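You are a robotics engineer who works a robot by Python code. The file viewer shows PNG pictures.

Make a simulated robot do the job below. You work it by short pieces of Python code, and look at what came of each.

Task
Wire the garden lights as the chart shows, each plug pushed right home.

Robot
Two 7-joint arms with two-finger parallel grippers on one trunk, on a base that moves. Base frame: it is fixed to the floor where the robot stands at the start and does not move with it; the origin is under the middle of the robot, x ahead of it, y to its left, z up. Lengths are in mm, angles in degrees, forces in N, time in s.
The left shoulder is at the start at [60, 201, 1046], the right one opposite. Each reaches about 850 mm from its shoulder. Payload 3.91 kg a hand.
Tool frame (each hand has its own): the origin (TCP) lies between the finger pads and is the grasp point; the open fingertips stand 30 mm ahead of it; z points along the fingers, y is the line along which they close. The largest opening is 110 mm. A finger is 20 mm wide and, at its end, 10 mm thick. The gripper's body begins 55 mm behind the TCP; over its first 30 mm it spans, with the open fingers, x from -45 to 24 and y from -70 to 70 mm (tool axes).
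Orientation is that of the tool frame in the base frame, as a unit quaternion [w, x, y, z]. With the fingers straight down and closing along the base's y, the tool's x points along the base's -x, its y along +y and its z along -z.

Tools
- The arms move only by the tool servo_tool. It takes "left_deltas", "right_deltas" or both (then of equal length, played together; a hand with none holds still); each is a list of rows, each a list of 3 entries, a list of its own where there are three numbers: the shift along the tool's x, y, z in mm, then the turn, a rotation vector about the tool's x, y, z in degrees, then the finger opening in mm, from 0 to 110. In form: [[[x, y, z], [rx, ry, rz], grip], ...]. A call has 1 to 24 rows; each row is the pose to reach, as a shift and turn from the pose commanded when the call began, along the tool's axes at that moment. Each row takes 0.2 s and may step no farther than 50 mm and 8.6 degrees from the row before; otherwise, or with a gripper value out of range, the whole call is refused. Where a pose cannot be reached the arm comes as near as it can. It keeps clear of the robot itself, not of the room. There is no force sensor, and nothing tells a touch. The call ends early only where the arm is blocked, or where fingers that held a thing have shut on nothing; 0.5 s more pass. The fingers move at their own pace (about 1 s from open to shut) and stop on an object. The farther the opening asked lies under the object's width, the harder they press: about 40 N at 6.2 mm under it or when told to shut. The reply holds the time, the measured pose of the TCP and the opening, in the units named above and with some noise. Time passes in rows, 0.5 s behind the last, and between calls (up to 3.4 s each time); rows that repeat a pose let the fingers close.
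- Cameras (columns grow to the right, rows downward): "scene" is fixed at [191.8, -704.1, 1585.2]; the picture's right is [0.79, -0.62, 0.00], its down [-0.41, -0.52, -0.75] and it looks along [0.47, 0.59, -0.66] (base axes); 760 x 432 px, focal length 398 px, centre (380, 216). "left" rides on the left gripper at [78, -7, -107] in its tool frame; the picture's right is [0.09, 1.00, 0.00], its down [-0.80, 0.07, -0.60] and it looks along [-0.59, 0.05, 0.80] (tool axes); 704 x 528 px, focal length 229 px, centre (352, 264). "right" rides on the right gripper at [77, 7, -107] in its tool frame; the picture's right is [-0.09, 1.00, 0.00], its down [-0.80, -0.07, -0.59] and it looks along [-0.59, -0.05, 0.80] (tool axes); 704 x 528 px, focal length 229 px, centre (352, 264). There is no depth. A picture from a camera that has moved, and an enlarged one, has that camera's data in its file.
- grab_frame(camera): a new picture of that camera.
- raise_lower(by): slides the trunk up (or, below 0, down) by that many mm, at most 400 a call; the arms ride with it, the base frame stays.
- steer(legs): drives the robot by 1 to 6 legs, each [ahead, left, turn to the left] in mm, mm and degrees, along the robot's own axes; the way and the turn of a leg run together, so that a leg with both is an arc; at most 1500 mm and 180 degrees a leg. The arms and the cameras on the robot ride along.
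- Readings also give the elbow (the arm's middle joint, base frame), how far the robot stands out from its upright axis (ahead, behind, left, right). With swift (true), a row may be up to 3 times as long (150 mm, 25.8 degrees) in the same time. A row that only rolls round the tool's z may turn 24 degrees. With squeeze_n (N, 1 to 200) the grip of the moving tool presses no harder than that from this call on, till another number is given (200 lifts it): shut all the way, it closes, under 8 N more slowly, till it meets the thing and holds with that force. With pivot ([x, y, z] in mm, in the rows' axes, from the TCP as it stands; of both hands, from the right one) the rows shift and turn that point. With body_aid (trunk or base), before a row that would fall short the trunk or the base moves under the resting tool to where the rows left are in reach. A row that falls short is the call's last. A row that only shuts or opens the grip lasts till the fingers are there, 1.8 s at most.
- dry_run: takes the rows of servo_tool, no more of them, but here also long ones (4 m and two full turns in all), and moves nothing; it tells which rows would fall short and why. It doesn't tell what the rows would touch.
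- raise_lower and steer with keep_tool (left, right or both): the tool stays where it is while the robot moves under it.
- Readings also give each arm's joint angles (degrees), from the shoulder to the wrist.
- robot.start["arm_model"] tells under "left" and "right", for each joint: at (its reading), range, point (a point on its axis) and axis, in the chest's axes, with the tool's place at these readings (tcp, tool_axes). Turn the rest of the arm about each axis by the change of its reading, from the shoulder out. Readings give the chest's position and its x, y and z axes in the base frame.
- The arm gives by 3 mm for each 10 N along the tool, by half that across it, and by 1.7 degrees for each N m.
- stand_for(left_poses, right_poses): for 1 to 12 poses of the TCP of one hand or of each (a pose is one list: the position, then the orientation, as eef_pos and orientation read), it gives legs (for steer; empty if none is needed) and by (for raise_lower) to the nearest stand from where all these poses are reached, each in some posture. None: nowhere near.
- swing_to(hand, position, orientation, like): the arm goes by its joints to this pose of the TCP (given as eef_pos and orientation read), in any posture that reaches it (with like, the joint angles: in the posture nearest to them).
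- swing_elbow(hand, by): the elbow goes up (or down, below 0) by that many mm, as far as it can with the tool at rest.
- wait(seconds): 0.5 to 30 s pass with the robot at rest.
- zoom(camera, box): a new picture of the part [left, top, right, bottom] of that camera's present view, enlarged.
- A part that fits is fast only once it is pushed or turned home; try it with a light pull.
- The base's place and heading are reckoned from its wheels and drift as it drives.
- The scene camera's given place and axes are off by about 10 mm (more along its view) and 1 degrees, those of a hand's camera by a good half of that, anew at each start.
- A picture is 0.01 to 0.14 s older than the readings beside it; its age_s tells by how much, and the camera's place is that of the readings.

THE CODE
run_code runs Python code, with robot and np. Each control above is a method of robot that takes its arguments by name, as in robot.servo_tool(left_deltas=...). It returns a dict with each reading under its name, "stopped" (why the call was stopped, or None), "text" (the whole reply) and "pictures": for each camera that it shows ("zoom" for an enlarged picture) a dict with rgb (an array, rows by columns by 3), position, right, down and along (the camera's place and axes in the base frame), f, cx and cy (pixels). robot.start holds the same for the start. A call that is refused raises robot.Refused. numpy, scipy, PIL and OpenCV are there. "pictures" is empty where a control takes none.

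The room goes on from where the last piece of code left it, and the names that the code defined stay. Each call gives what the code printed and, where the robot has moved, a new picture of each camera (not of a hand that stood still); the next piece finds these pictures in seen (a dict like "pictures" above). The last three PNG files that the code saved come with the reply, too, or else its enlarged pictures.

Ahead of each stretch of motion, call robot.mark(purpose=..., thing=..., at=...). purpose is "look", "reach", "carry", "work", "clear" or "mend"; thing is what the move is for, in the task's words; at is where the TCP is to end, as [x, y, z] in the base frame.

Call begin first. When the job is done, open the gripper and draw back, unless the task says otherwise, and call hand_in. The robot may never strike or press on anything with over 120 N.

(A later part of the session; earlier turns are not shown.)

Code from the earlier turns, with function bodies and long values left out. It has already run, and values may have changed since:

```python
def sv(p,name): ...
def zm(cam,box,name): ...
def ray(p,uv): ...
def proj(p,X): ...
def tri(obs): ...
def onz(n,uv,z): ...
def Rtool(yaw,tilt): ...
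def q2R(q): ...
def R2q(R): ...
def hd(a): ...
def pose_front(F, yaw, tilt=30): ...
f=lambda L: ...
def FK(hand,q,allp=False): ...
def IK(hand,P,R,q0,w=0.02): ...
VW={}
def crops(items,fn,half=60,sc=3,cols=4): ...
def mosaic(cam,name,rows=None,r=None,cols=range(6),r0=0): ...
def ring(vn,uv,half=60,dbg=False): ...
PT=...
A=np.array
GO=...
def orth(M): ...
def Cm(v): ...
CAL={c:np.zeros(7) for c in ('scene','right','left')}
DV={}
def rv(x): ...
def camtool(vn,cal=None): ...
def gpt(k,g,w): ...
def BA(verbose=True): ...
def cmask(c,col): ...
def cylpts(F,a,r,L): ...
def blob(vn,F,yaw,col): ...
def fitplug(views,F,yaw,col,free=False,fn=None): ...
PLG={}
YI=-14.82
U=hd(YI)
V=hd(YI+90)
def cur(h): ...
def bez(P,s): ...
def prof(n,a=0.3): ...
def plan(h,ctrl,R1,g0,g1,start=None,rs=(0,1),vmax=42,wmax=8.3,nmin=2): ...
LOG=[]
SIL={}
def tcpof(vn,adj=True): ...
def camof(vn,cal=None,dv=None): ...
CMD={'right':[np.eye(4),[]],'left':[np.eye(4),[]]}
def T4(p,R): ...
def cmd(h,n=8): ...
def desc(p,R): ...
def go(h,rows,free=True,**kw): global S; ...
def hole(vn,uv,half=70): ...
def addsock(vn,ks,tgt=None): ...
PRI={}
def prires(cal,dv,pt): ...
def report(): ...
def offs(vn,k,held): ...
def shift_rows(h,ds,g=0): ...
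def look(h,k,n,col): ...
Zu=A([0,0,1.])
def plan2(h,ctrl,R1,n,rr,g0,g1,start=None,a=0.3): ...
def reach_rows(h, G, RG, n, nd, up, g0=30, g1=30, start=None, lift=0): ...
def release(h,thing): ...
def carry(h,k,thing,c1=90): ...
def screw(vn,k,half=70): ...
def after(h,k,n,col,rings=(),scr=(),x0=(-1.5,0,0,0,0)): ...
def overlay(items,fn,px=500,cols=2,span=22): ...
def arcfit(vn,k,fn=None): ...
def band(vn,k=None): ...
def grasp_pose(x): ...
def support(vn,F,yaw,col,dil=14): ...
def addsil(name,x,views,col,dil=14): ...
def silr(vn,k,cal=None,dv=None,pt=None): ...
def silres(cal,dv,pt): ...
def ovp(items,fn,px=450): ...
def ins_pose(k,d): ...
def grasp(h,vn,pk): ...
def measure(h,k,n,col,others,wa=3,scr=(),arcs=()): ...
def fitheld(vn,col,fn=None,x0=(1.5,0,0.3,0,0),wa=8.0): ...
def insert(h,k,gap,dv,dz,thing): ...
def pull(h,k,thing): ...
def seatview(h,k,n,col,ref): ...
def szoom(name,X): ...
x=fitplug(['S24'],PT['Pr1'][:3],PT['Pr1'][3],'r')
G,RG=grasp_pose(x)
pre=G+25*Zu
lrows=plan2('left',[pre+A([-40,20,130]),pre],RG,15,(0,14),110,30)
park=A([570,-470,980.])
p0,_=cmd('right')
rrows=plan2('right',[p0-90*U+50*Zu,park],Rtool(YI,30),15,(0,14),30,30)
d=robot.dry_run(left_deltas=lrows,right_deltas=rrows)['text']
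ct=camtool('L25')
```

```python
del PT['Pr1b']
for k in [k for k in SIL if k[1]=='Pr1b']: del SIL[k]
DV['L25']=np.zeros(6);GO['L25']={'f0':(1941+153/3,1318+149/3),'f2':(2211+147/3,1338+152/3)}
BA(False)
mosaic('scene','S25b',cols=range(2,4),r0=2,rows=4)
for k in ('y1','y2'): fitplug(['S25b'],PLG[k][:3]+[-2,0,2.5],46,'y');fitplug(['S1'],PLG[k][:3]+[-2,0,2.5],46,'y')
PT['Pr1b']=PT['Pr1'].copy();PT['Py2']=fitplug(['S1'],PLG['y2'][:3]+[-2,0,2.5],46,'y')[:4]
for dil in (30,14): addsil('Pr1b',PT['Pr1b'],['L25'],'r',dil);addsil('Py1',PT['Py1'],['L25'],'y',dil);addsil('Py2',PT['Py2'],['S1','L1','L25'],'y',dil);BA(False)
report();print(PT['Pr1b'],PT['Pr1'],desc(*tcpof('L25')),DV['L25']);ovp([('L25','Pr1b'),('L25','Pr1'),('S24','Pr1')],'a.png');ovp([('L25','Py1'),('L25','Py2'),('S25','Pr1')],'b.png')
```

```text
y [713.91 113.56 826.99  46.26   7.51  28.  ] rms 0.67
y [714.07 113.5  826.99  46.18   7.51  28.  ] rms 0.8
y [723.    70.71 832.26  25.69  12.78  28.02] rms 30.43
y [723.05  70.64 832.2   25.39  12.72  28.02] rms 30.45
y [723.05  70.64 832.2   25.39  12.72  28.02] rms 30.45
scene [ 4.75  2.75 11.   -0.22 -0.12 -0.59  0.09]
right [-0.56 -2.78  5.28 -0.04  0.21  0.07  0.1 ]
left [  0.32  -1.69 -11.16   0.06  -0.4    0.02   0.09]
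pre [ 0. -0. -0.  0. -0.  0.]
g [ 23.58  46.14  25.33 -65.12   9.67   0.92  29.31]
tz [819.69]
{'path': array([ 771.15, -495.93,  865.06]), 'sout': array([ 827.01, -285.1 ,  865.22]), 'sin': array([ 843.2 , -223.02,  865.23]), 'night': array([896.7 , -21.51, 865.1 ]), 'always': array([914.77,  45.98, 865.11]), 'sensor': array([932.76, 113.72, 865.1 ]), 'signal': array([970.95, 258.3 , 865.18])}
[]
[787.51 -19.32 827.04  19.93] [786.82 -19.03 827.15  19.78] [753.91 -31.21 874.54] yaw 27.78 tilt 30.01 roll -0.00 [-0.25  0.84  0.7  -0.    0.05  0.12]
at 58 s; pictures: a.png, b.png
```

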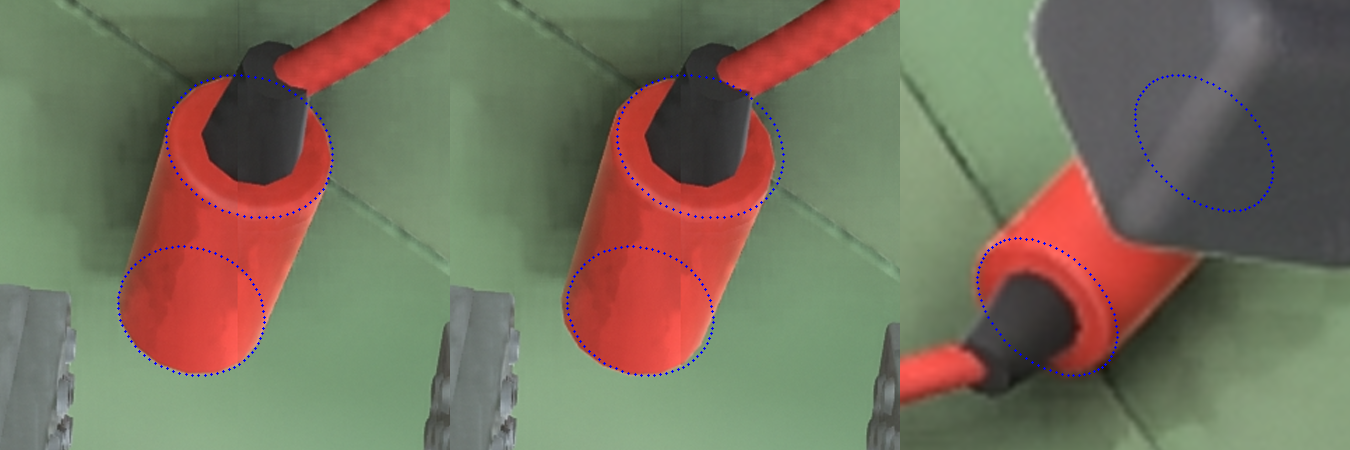

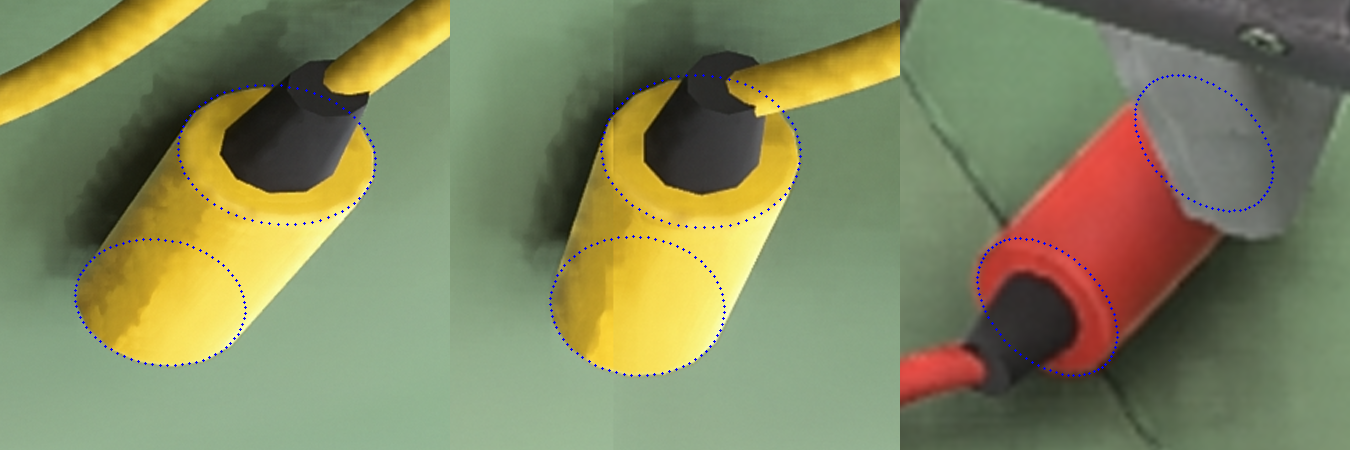

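```python
SIL['L25','Pr1']=SIL.pop(('L25','Pr1b'));del PT['Pr1b']
addsil('Py2',PT['Py2'],['S1','L1','L25'],'y');BA(False)
print(PT['Pr1'],PT['Py1'],PT['Py2'],{k:(round(float(np.sqrt(np.nanmean(silr(*k)**2))),1),int(np.isnan(SIL[k]).sum())) for k in SIL if k[1] in('Py2','Py1','Pr1')})
assert np.sqrt(np.nanmean(silr('L25','Pr1')**2))<2.5
grasp('left','L25','Pr1')
carry('left','night','red plug to transformer NIGHT',c1=50)
F,a=measure('left','night',26,'r',['always','sensor','signal'])
```

```text
[786.96 -19.2  827.1   19.86] [714.43 113.66 827.07  47.32] [742.85  87.46 826.96  47.27] {('S1', 'Pr1'): (0.7, 0), ('R1', 'Pr1'): (0.8, 0), ('L1', 'Pr1'): (0.9, 0), ('S1', 'Py1'): (0.9, 0), ('R1', 'Py1'): (0.9, 0), ('L1', 'Py1'): (0.6, 0), ('R20', 'Pr1'): (0.8, 5), ('L25', 'Py1'): (0.7, 5), ('S1', 'Py2'): (0.5, 13), ('L1', 'Py2'): (0.7, 2), ('L25', 'Py2'): (0.9, 11), ('L25', 'Pr1'): (1.0, 5)}
stopped None t 59.4 w 13.0 [-37.5, 60.4, -20.3, 88.1, -48.3, 36.6, 99.0] chest [198.9, 61.0, 1046.3]
left reply   [760.5 -29.  853.5] yaw 20.06 tilt 30.04 roll 0.10
left settled [758.94 -28.   853.26] yaw 20.13 tilt 30.15 roll 0.15
left cmd     [760.54 -28.81 852.54] yaw 19.90 tilt 30.03 roll -0.01
7
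every row is in reach
stopped None t 61.1 w 13.0 [-14.5, 52.4, -3.4, 82.3, -51.0, 27.6, 49.9] chest [199.3, 61.4, 1046.3]
left reply   [844.6  -6.8 890.7] yaw -14.83 tilt 29.90 roll 0.15
left settled [843.74  -8.59 890.74] yaw -14.98 tilt 29.99 roll 0.26
left cmd     [844.24  -7.79 889.96] yaw -14.84 tilt 29.99 roll 0.07
held L26 [ 2.33  0.16 -0.99 -1.42  0.31] n 45 rms 0.55
always [2568.25 1609.78] (array([2563.19, 1617.62]), array([2564.6 , 1615.69]), array([110.54, 131.39]), array([39.18, 46.87]))
sensor [3018.21 1639.06] (array([3013.48, 1647.45]), array([3014.8 , 1645.23]), array([101.52, 137.71]), array([35.38, 48.24]))
signal [3936.54 1698.78] (array([3932.2 , 1707.83]), array([3936.24, 1706.44]), array([ 83.36, 150.35]), array([29.77, 53.52]))
night [2105.87 1579.29] (array([2102.  , 1584.73]), (38.642635345458984, 43.155643463134766))
arc L26 night [-0.29  0.38] n 54
tcp [844.    -8.11 890.14] yaw -14.96 tilt 29.97 roll 0.17
face [-24.58  -0.16  -1.03] tip [-15.09  -0.13  -1.27] axis [ 0.18 -1.44]
at 61 s; pictures: scene, left, a.png, b.png
```

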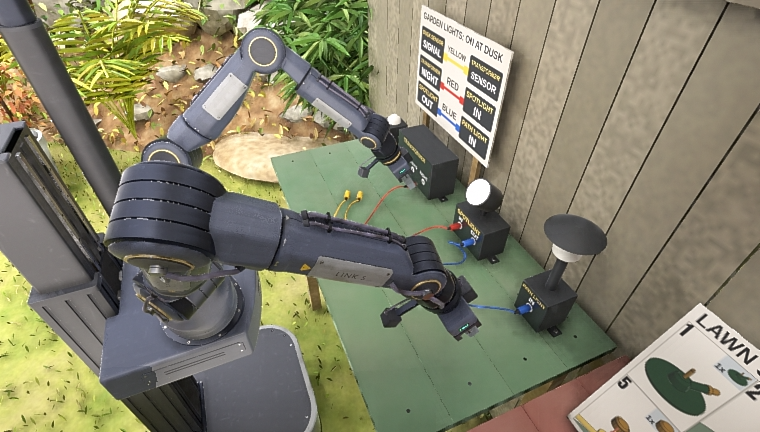

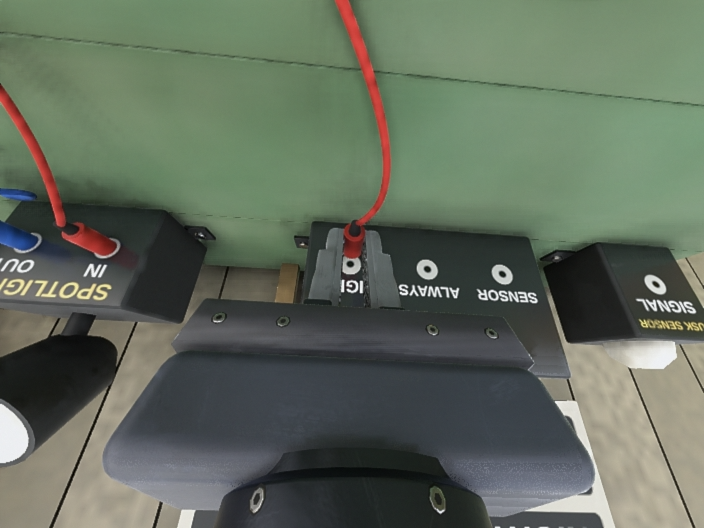

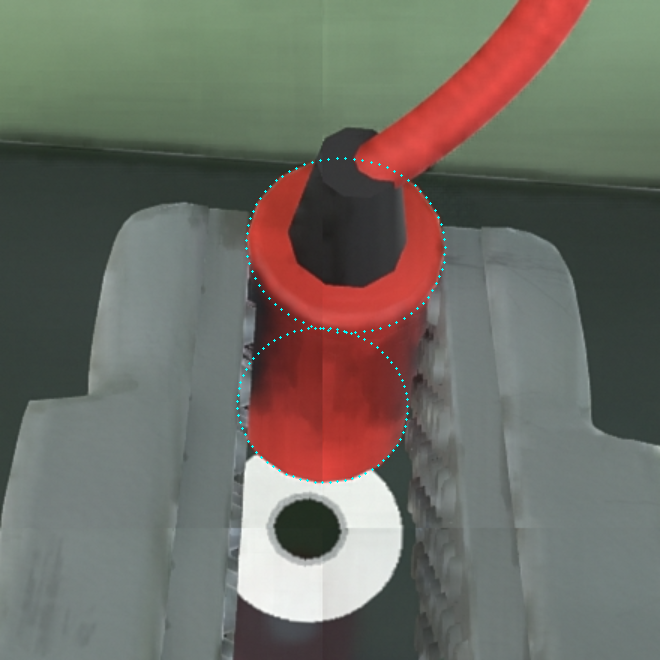

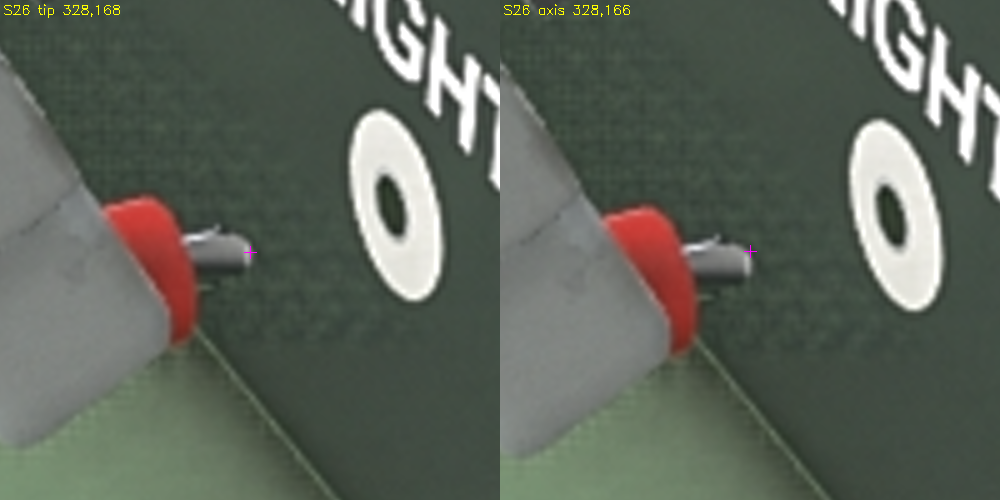

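```python
insert('left','night',25.2,0.1,1.0,'red plug into transformer NIGHT');seatview('left','night',27,'r','R22')
```

```text
stopped None t 62.9 w 13.0 [-11.7, 56.2, 0.2, 73.7, -47.9, 32.7, 43.9] chest [198.1, 61.4, 1045.3]
left reply   [869.1 -15.1 891.3] yaw -14.77 tilt 29.05 roll 0.27
left settled [870.42 -14.49 891.78] yaw -14.66 tilt 29.14 roll 0.40
left cmd     [876.17 -16.13 890.96] yaw -14.84 tilt 29.99 roll 0.07
at 63 s; pictures: scene, left, b.png
```

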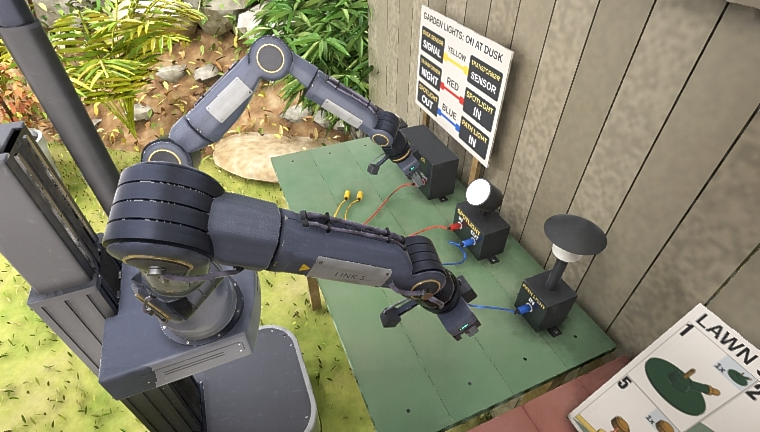

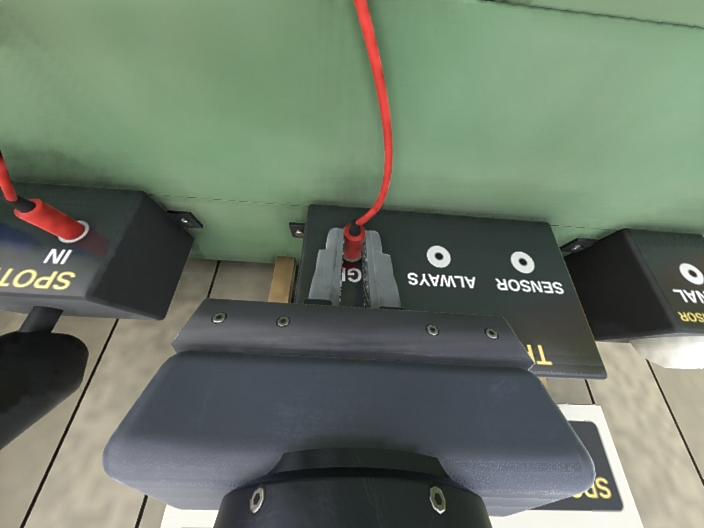

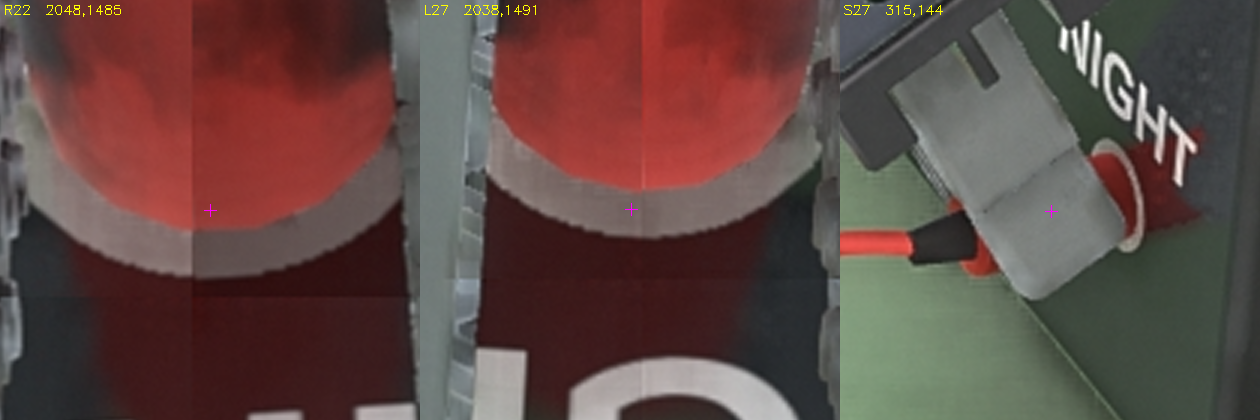

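```python
overlay([('S27','night',PT['night'],U),('S22','sin',PT['sin'],U)],'a.png',px=600)
x,held=fitheld('L27','r');addsock('L27',['always','sensor']);BA(False);offs('L27','night',held)
```

```text
held L27 [ 1.72  0.13 -0.48 -0.68  0.29] n 45 rms 0.36
always [2631.63 1528.32] (array([2632.23, 1540.42]), array([2634.02, 1537.93]), array([119.79, 148.55]), array([42.01, 52.76]))
sensor [3136.45 1562.53] (array([3135.89, 1574.91]), array([3137.56, 1571.86]), array([108.07, 156.06]), array([37.9 , 54.97]))
tcp [870.07 -14.84 891.06] yaw -14.65 tilt 29.09 roll 0.34
face [ 1.26  0.13 -0.1 ] tip [10.75  0.21 -0.36] axis [ 0.47 -1.59]
at 63 s; pictures: a.png
```

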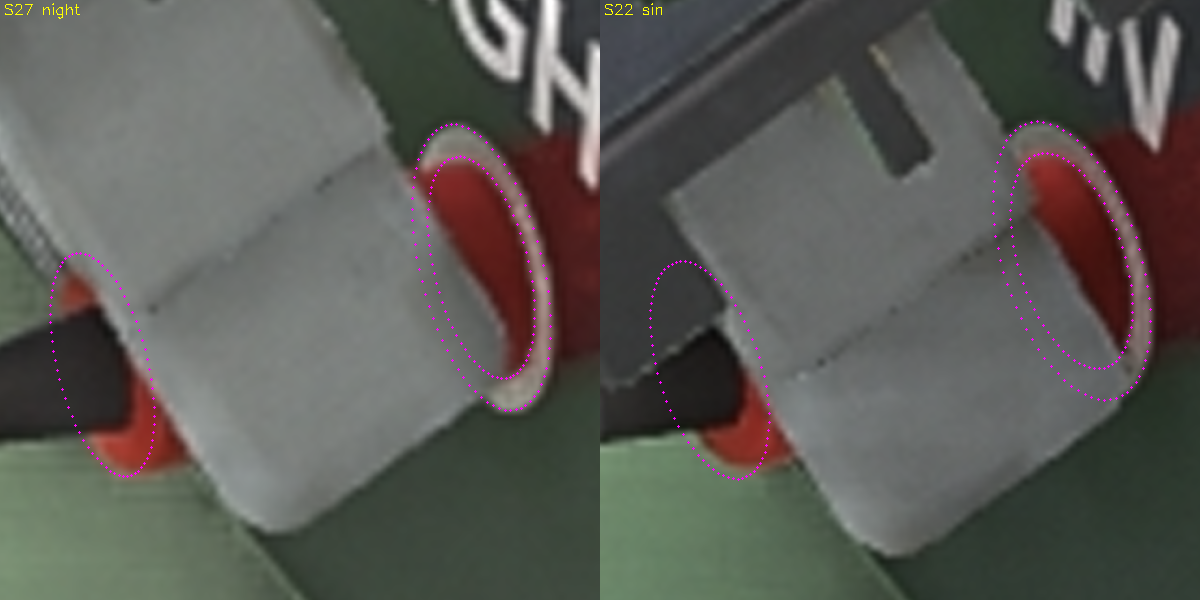

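```python
def pull(h,k,thing,over=7.8):
    robot.mark(purpose='work',thing='light pull on '+thing,at=ins_pose(k,0)[0].round(1).tolist())
    go(h,shift_rows(h,[-U*d*(over+1.7) for d in (.43,.8,1)]),free=False)
pull('left','night','red plug in transformer NIGHT',6.6);seatview('left','night',28,'r','L27')
szoom('S28y',PT['Py2'][:3]);ovp([('S28y','Py2'),('S28y','Py1')],'a.png')
```

```text
stopped None t 63.8 w 13.0 [-12.3, 55.5, -1.0, 75.3, -48.8, 30.8, 45.4] chest [200.2, 61.3, 1046.0]
left reply   [868.7 -14.9 890.8] yaw -14.74 tilt 30.03 roll 0.03
left settled [868.39 -14.83 890.17] yaw -14.71 tilt 30.05 roll 0.18
left cmd     [868.15 -14.01 890.96] yaw -14.84 tilt 29.99 roll 0.07
at 64 s; pictures: scene, b.png, a.png
```

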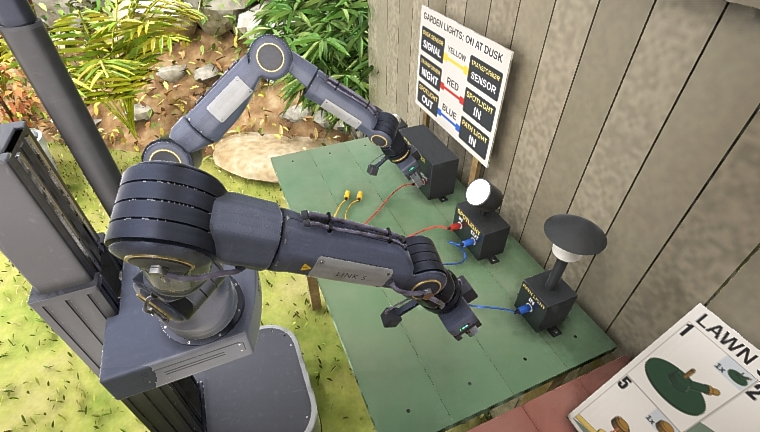

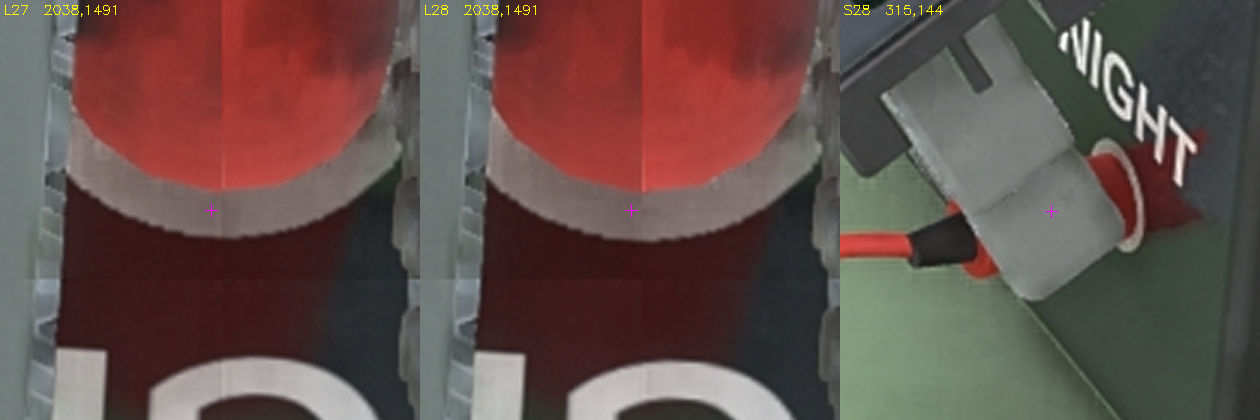

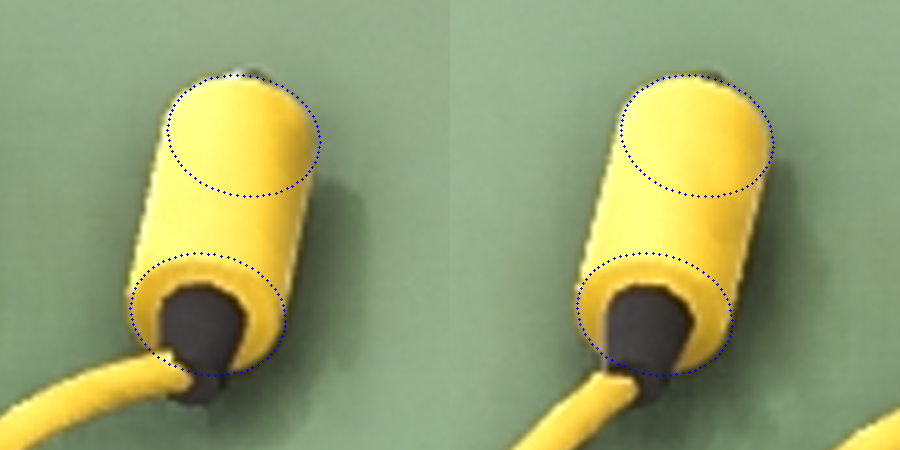

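```python
release('left','red plug in transformer NIGHT')
hn,sn=look('left','night',29,'r');PRI[hn]=cmd('left');addsock(hn,['always','sensor','signal']);BA(False)
G,RG=grasp_pose(PT['Py2']);print(G)
rows=reach_rows('left',G,RG,11,6,38);rows+=[[rows[-1][0],rows[-1][1],0]]
d=robot.dry_run(left_deltas=rows)['text'];print(d);assert d.startswith('every')
robot.mark(purpose='reach',thing='yellow lead, first plug',at=G.round(1).tolist())
go('left',rows)
mosaic('left','L30',cols=range(2,4),r0=2);fitheld('L30','y','a.png');szoom('S30',PT['night']);overlay([('S30','night',PT['night'],U)],'b.png',cols=1)
```

```text
stopped None t 65.5 w 30.1 [-12.9, 48.8, 1.9, 80.4, -50.3, 34.3, 46.9] chest [199.7, 61.3, 1046.1]
left reply   [847.6 -10.6 932.4] yaw -14.85 tilt 30.03 roll 0.06
left settled [846.68 -11.04 931.96] yaw -14.71 tilt 30.05 roll 0.17
left cmd     [849.    -9.66 932.16] yaw -14.83 tilt 30.00 roll 0.11
always [2561.98 1367.64] (array([2557.96, 1368.28]), array([2559.38, 1366.19]), array([ 96.75, 120.87]), array([34.02, 43.2 ]))
sensor [2983.55 1399.68] (array([2979.17, 1399.76]), array([2980.43, 1397.4 ]), array([ 89.63, 124.98]), array([31.64, 44.45]))
signal [3845.44 1465.67] (array([3839.56, 1463.68]), array([3843.34, 1462.07]), array([ 75.28, 136.  ]), array([26.24, 47.45]))
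[723.25  66.25 851.69]
max step 21.0 mm 7.16 deg last [[10.0, -6.0, 41.0], [3.0, -2.0, 36.0], [0.0, 0.0, 29.0], [0.0, 0.0, 19.0], [0.0, 0.0, 9.0], [0.0, 0.0, 2.0], [0.0, 0.0, 0.0]]
every row is in reach
stopped None t 69.5 w 13.7 [-37.1, 55.8, -24.8, 98.2, -45.0, 41.9, 119.1] chest [200.0, 60.1, 1044.8]
left reply   [722.8  66.  850.5] yaw 47.45 tilt 30.10 roll 0.20
left settled [723.01  66.   851.58] yaw 47.38 tilt 29.97 roll 0.04
left cmd     [722.88  66.12 851.87] yaw 47.34 tilt 30.04 roll 0.06
held L30 [ 1.75  0.07  1.44 -0.56  0.17] n 43 rms 0.43
at 70 s; pictures: scene, left, a.png, b.png
```

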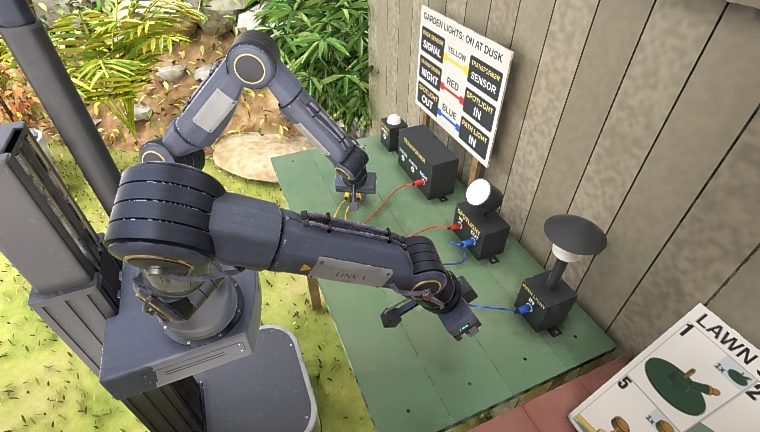

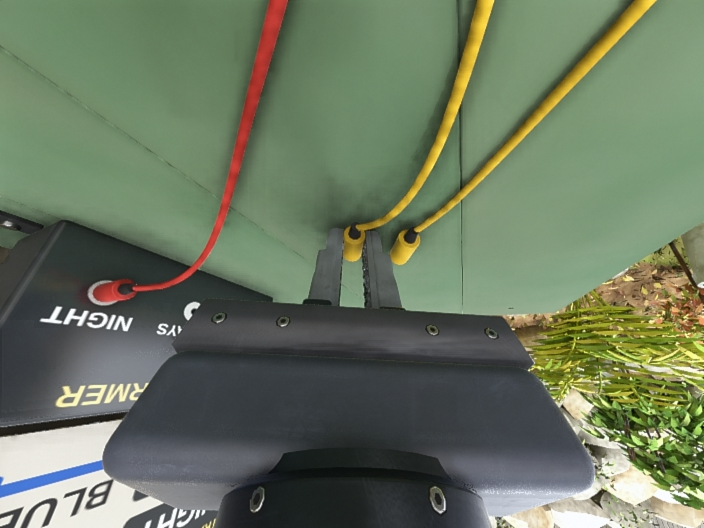

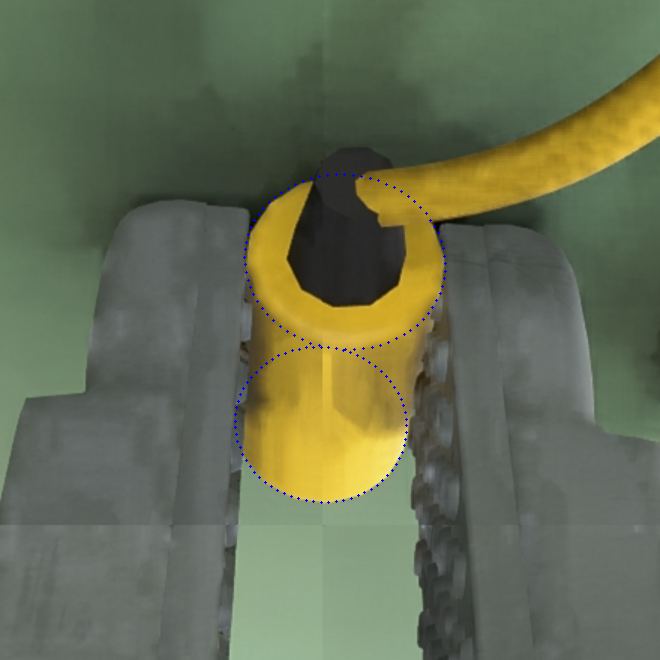

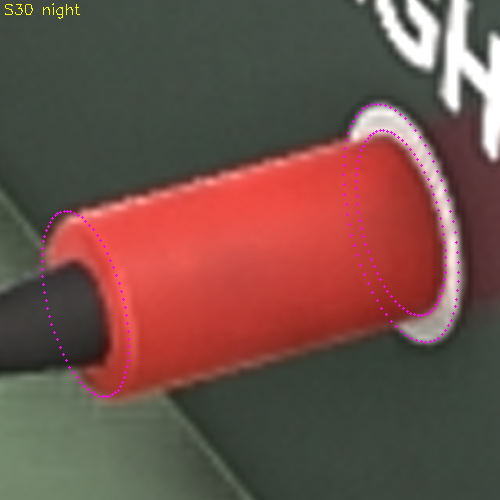

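```python
carry('left','sensor','yellow plug to transformer SENSOR',c1=65)
F,a=measure('left','sensor',31,'y',['always','signal'])
```

```text
12
every row is in reach
stopped None t 72.3 w 13.7 [6.7, 45.9, 5.2, 84.2, -49.1, 25.0, 30.9] chest [198.5, 61.7, 1045.2]
left reply   [881.4 127.1 890.6] yaw -15.07 tilt 30.02 roll 0.12
left settled [882.18 126.93 889.95] yaw -15.21 tilt 30.01 roll -0.07
left cmd     [880.94 127.03 889.88] yaw -14.93 tilt 30.00 roll 0.01
held L31 [ 1.45  0.09  1.48 -0.94  0.25] n 43 rms 0.80
always [1621.18 1546.38] (array([1621.58, 1548.2 ]), array([1621.93, 1546.05]), array([117.12, 138.08]), array([41.13, 49.04]))
signal [3094.39 1646.55] (array([3091.15, 1646.74]), array([3093.8 , 1645.15]), array([100.67, 139.61]), array([36.33, 50.54]))
sensor [2103.53 1578.9 ] None
arc L31 sensor [-0.23  0.33] n 52
tcp [882.08 126.8  890.09] yaw -15.10 tilt 30.03 roll -0.01
face [-23.37  -0.41   1.59] tip [-13.87  -0.41   1.44] axis [-0.02 -0.9 ]
at 72 s; pictures: scene, left, a.png, b.png
```

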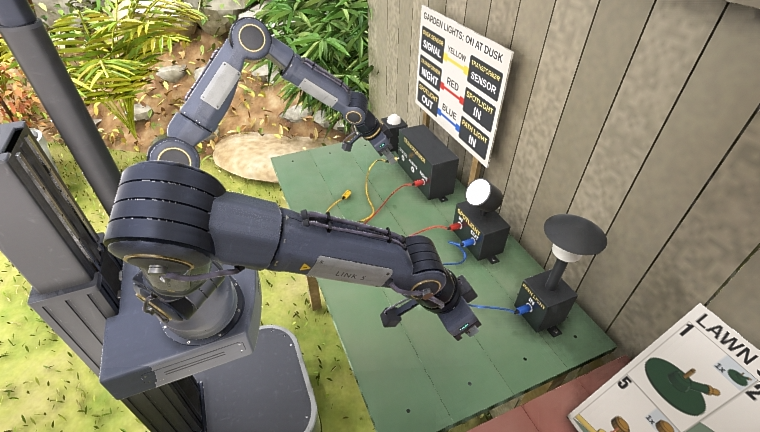

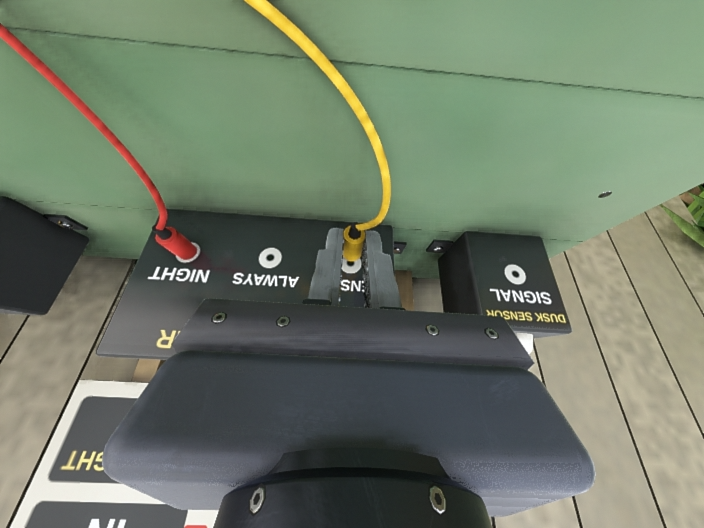

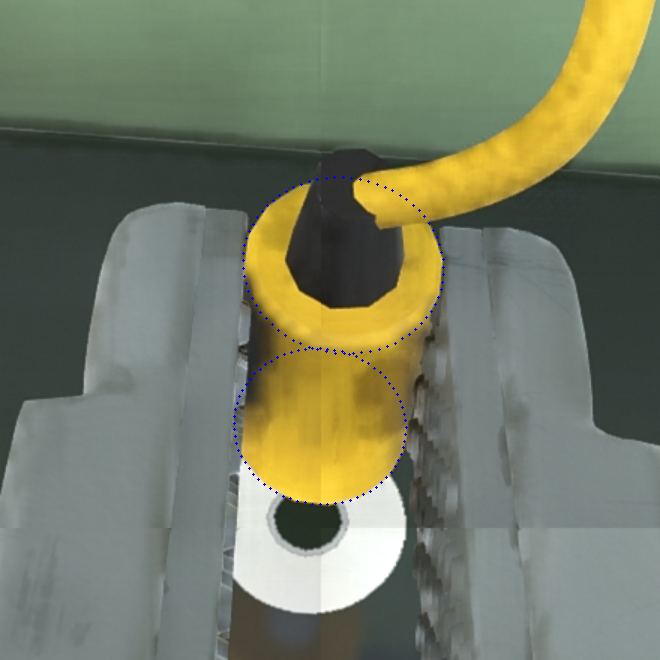

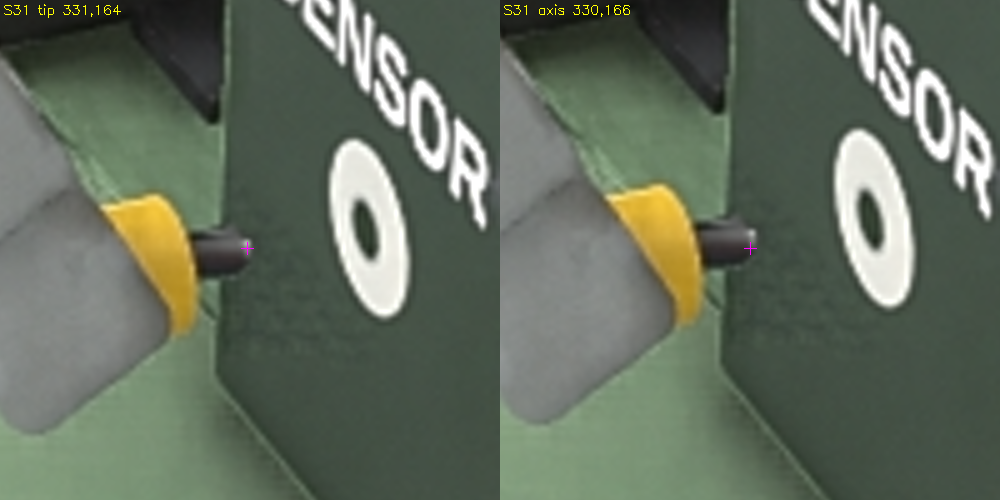

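```python
insert('left','sensor',24.4,0.3,-1.4,'yellow plug into transformer SENSOR');seatview('left','sensor',32,'y','L27')
overlay([('S32','sensor',PT['sensor'],U)],'a.png',cols=1)
```

```text
stopped None t 74.1 w 13.7 [7.9, 50.1, 8.0, 76.3, -46.6, 29.7, 26.4] chest [197.4, 61.1, 1043.8]
left reply   [905.1 121.6 889.2] yaw -15.06 tilt 29.21 roll 0.12
left settled [905.68 121.15 889.77] yaw -15.05 tilt 29.25 roll 0.05
left cmd     [912.14 119.09 888.48] yaw -14.93 tilt 30.00 roll 0.01
at 74 s; pictures: scene, left, b.png, a.png
```

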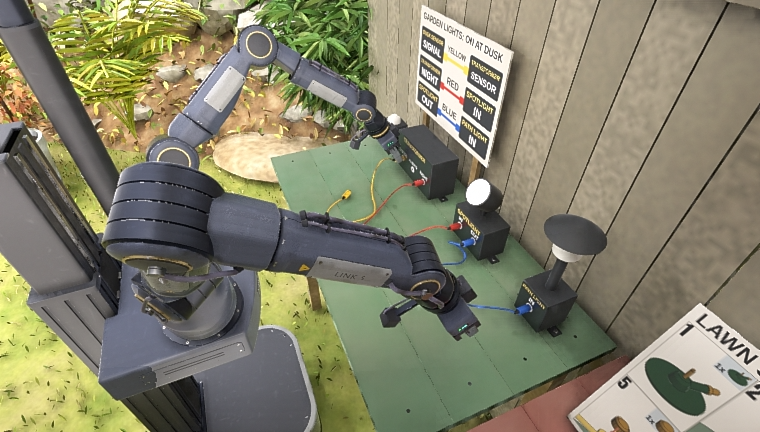

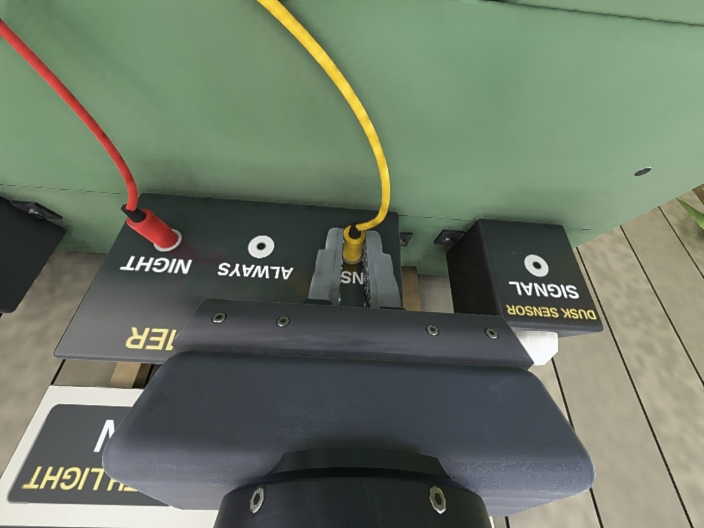

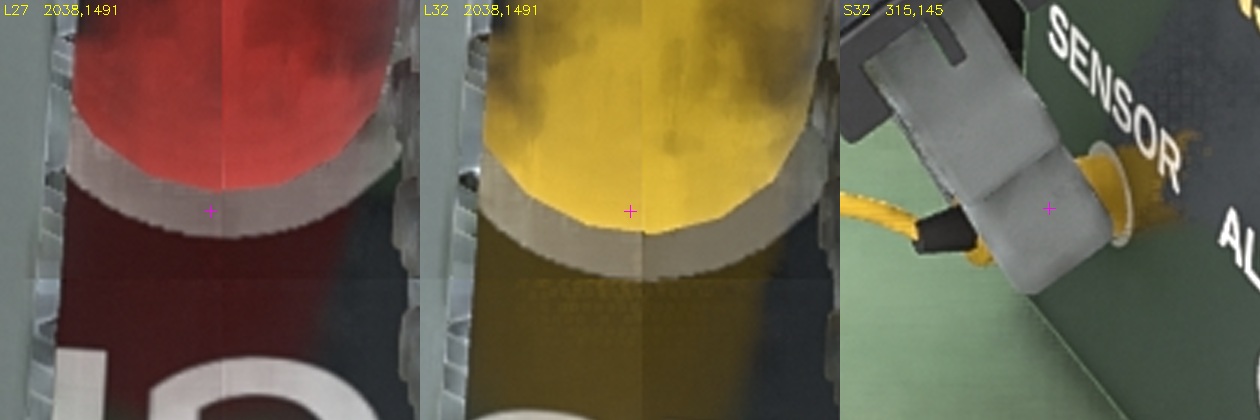

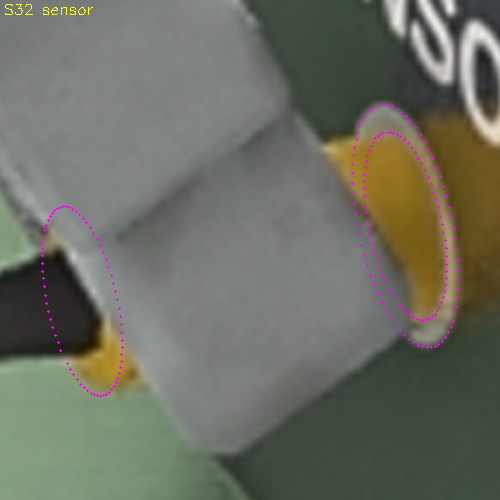

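```python
pull('left','sensor','yellow plug in transformer SENSOR',7.4);seatview('left','sensor',33,'y','L32')
szoom('S33y',PT['Py1'][:3]);x=fitplug(['S33y'],PT['Py1'][:3]+[5,-3,0],25,'y',False,'a.png')
```

```text
stopped None t 75.1 w 13.7 [7.8, 49.1, 7.3, 78.1, -47.2, 27.6, 27.5] chest [200.0, 60.6, 1046.7]
left reply   [904.7 121.9 888.7] yaw -15.06 tilt 30.10 roll -0.24
left settled [904.46 121.65 889.4 ] yaw -15.06 tilt 30.18 roll -0.23
left cmd     [903.34 121.41 888.48] yaw -14.93 tilt 30.00 roll 0.01
y [717.7  113.42 826.84  25.92   7.53  28.  ] rms 0.75
at 75 s; pictures: scene, b.png, a.png
```

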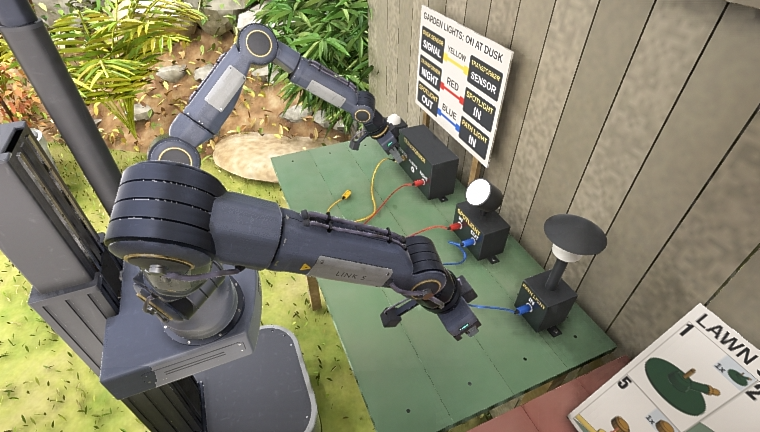

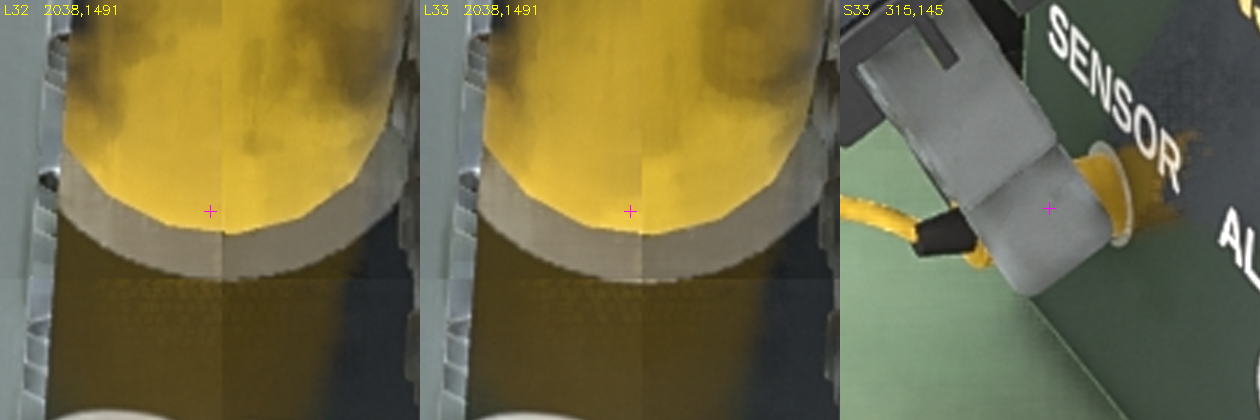

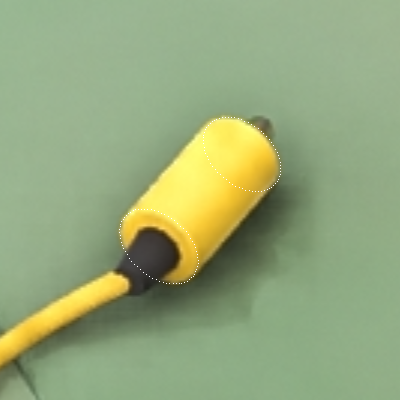

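```python
release('left','yellow plug in transformer SENSOR')
szoom('S34y',x[:3]);x2=fitplug(['S34y'],x[:3],x[3],'y');assert np.linalg.norm(x2[:4]-x[:4])<2
G,RG=grasp_pose(x2[:4]+[0.3,0.15,0.5,0.6]);print(G)
rows=reach_rows('left',G,RG,11,6,38);rows+=[[rows[-1][0],rows[-1][1],0]]
d=robot.dry_run(left_deltas=rows)['text'];print(d);assert d.startswith('every')
robot.mark(purpose='reach',thing='yellow lead, second plug',at=G.round(1).tolist())
go('left',rows)
mosaic('left','L35',cols=range(2,4),r0=2);fitheld('L35','y','a.png');szoom('S35',PT['sensor']);overlay([('S35','sensor',PT['sensor'],U)],'b.png',cols=1);print(PT['signal'])
```

```text
stopped None t 76.8 w 30.5 [8.3, 42.5, 10.0, 82.7, -47.3, 30.7, 27.9] chest [199.2, 61.3, 1046.4]
left reply   [885.  127.4 929.6] yaw -15.06 tilt 30.10 roll -0.24
left settled [884.84 126.88 929.67] yaw -15.05 tilt 30.18 roll -0.33
left cmd     [884.79 126.28 929.3 ] yaw -14.95 tilt 30.04 roll -0.07
y [717.75 113.44 826.83  25.95   7.52  28.  ] rms 0.65
[692.11 100.62 852.03]
max step 27.2 mm 4.78 deg last [[15.0, 2.0, 41.0], [4.0, 1.0, 36.0], [0.0, 0.0, 29.0], [0.0, 0.0, 19.0], [0.0, 0.0, 9.0], [0.0, 0.0, 2.0], [0.0, 0.0, 0.0]]
every row is in reach
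stopped None t 80.8 w 13.4 [-38.0, 48.1, -27.7, 115.7, -70.2, 25.7, 123.6] chest [198.5, 61.4, 1046.4]
left reply   [692.8 100.6 853.4] yaw 26.56 tilt 30.00 roll -0.06
left settled [692.55  99.87 852.27] yaw 26.46 tilt 30.02 roll -0.13
left cmd     [692.59 100.78 852.25] yaw 26.52 tilt 29.99 roll -0.02
held L35 [ 1.23  0.21 -0.19 -0.18  0.32] n 45 rms 0.39
[971.17 258.85 864.87]
at 81 s; pictures: scene, left, a.png, b.png
```

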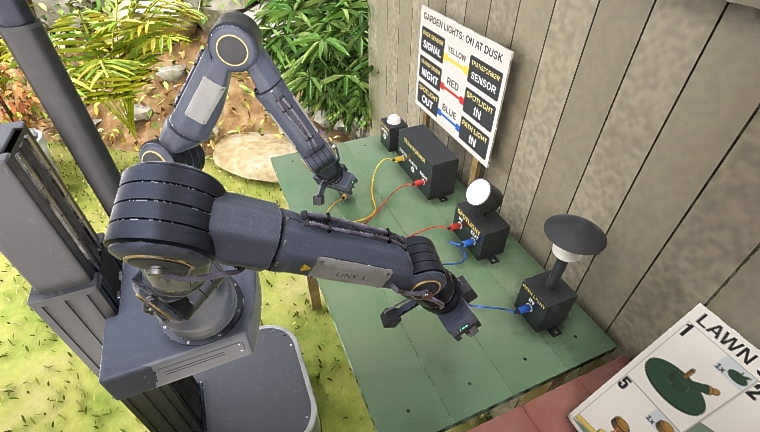

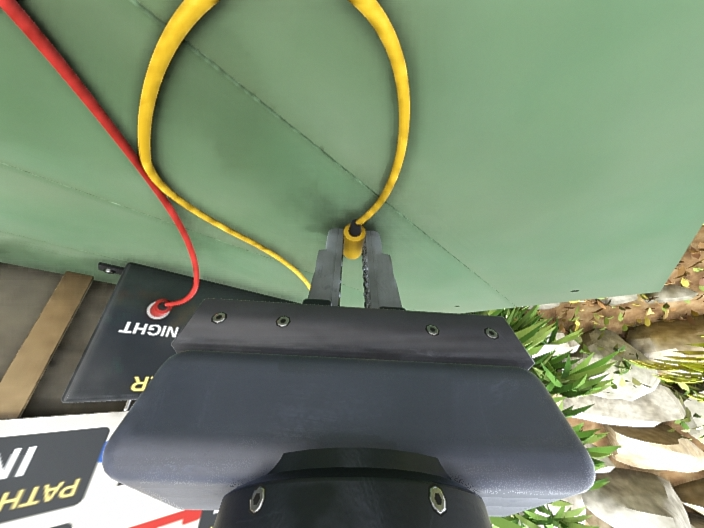

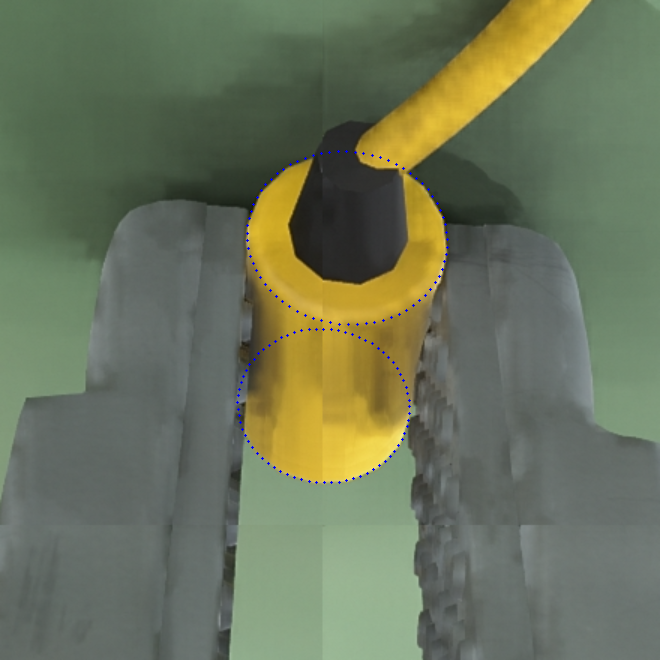

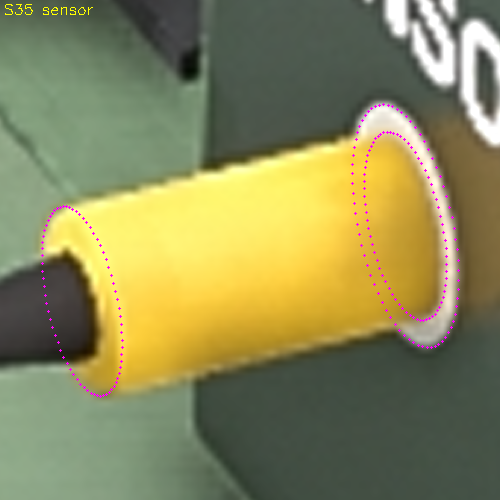

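```python
carry('left','signal','yellow plug to dusk sensor SIGNAL',c1=75)
F,a=measure('left','signal',36,'y',['always'],scr=['sF'])
```

```text
20
every row is in reach
stopped None t 85.3 w 13.4 [31.2, 46.1, 19.8, 75.1, -40.8, 30.1, 3.5] chest [199.9, 61.2, 1046.0]
left reply   [919.9 273.6 888.7] yaw -14.70 tilt 29.95 roll -0.23
left settled [919.33 274.04 888.83] yaw -14.66 tilt 29.97 roll -0.23
left cmd     [919.27 272.96 889.42] yaw -14.84 tilt 30.02 roll -0.09
held L36 [ 1.34  0.4  -0.35 -0.09  0.86] n 45 rms 0.60
always [ 520.37 1472.63] (array([ 528.84, 1478.21]), array([ 527.63, 1475.89]), array([105.62, 169.53]), array([37.17, 59.28]))
signal [2089.28 1588.06] (array([2089.64, 1590.47]), (39.14695358276367, 43.608741760253906))
screw sF [2443.93 1083.89] [2444.04 1090.19] 2104.0
arc L36 signal [-0.29  0.25] n 53
tcp [919.09 273.78 888.86] yaw -14.69 tilt 29.98 roll -0.21
face [-25.37   1.72  -1.51] tip [-15.87   1.89  -1.53] axis [ 0.99 -0.12]
at 85 s; pictures: scene, left, a.png, b.png
```

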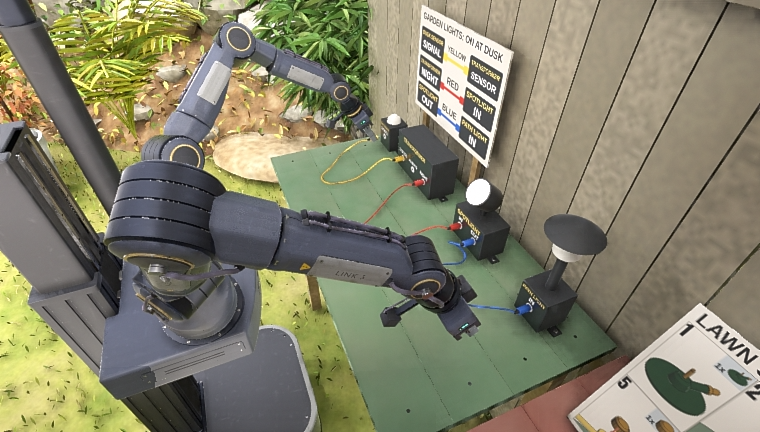

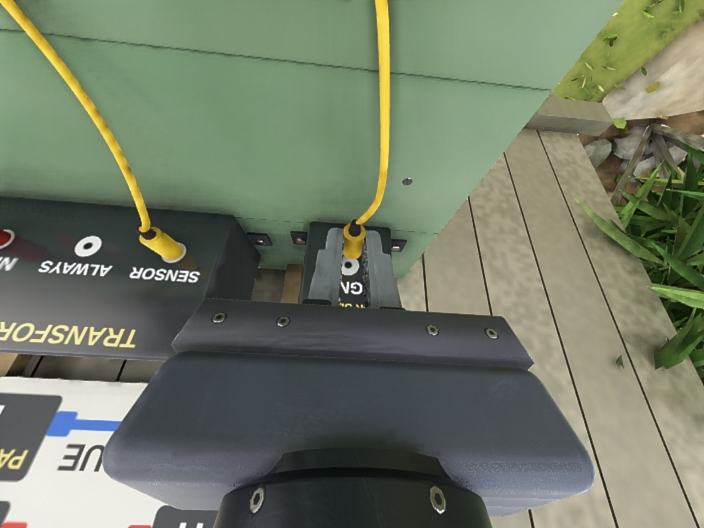

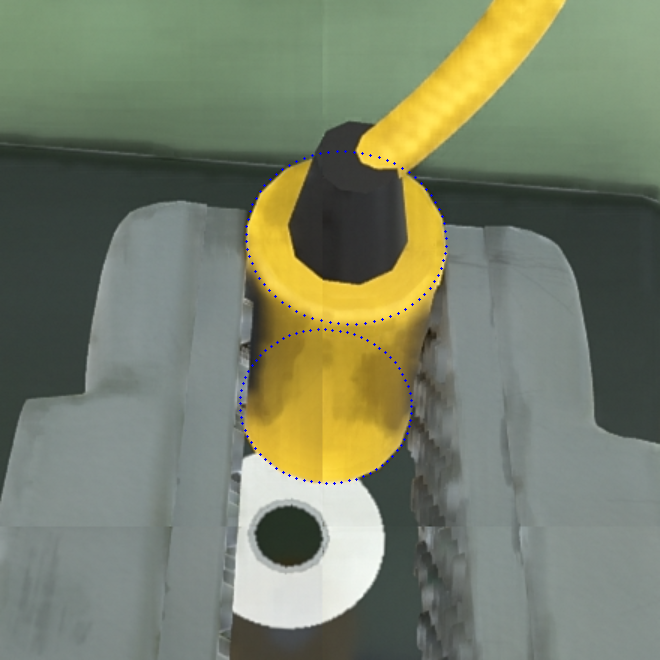

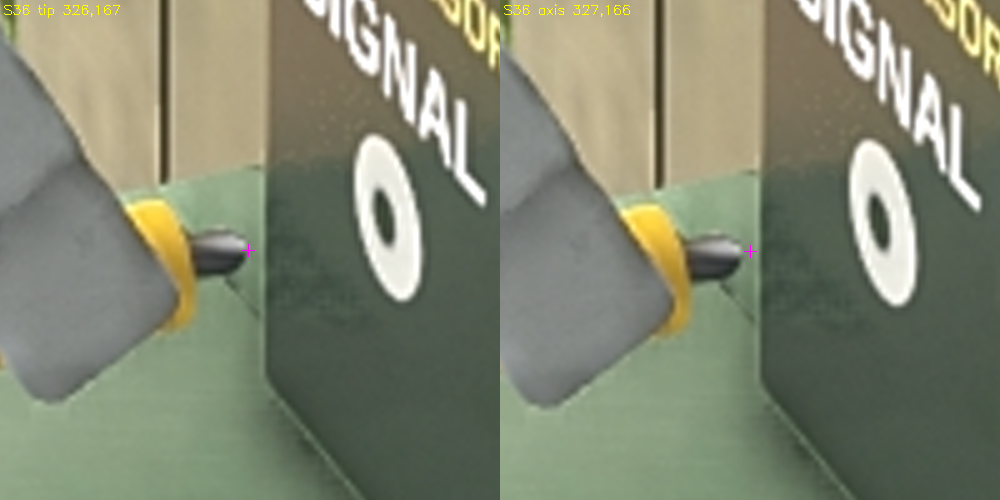

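```python
insert('left','signal',26.3,-1.65,1.3,'yellow plug into dusk sensor SIGNAL');seatview('left','signal',37,'y','L32')
overlay([('S37','signal',PT['signal'],U)],'a.png',cols=1)
```

```text
stopped None t 87.1 w 13.4 [29.0, 50.8, 20.6, 66.2, -39.8, 35.4, 1.2] chest [197.3, 62.2, 1045.1]
left reply   [946.2 265.5 890.6] yaw -14.80 tilt 29.12 roll -0.31
left settled [945.83 266.15 889.88] yaw -14.89 tilt 29.17 roll -0.12
left cmd     [951.81 262.64 890.72] yaw -14.84 tilt 30.02 roll -0.09
at 87 s; pictures: scene, left, b.png, a.png
```

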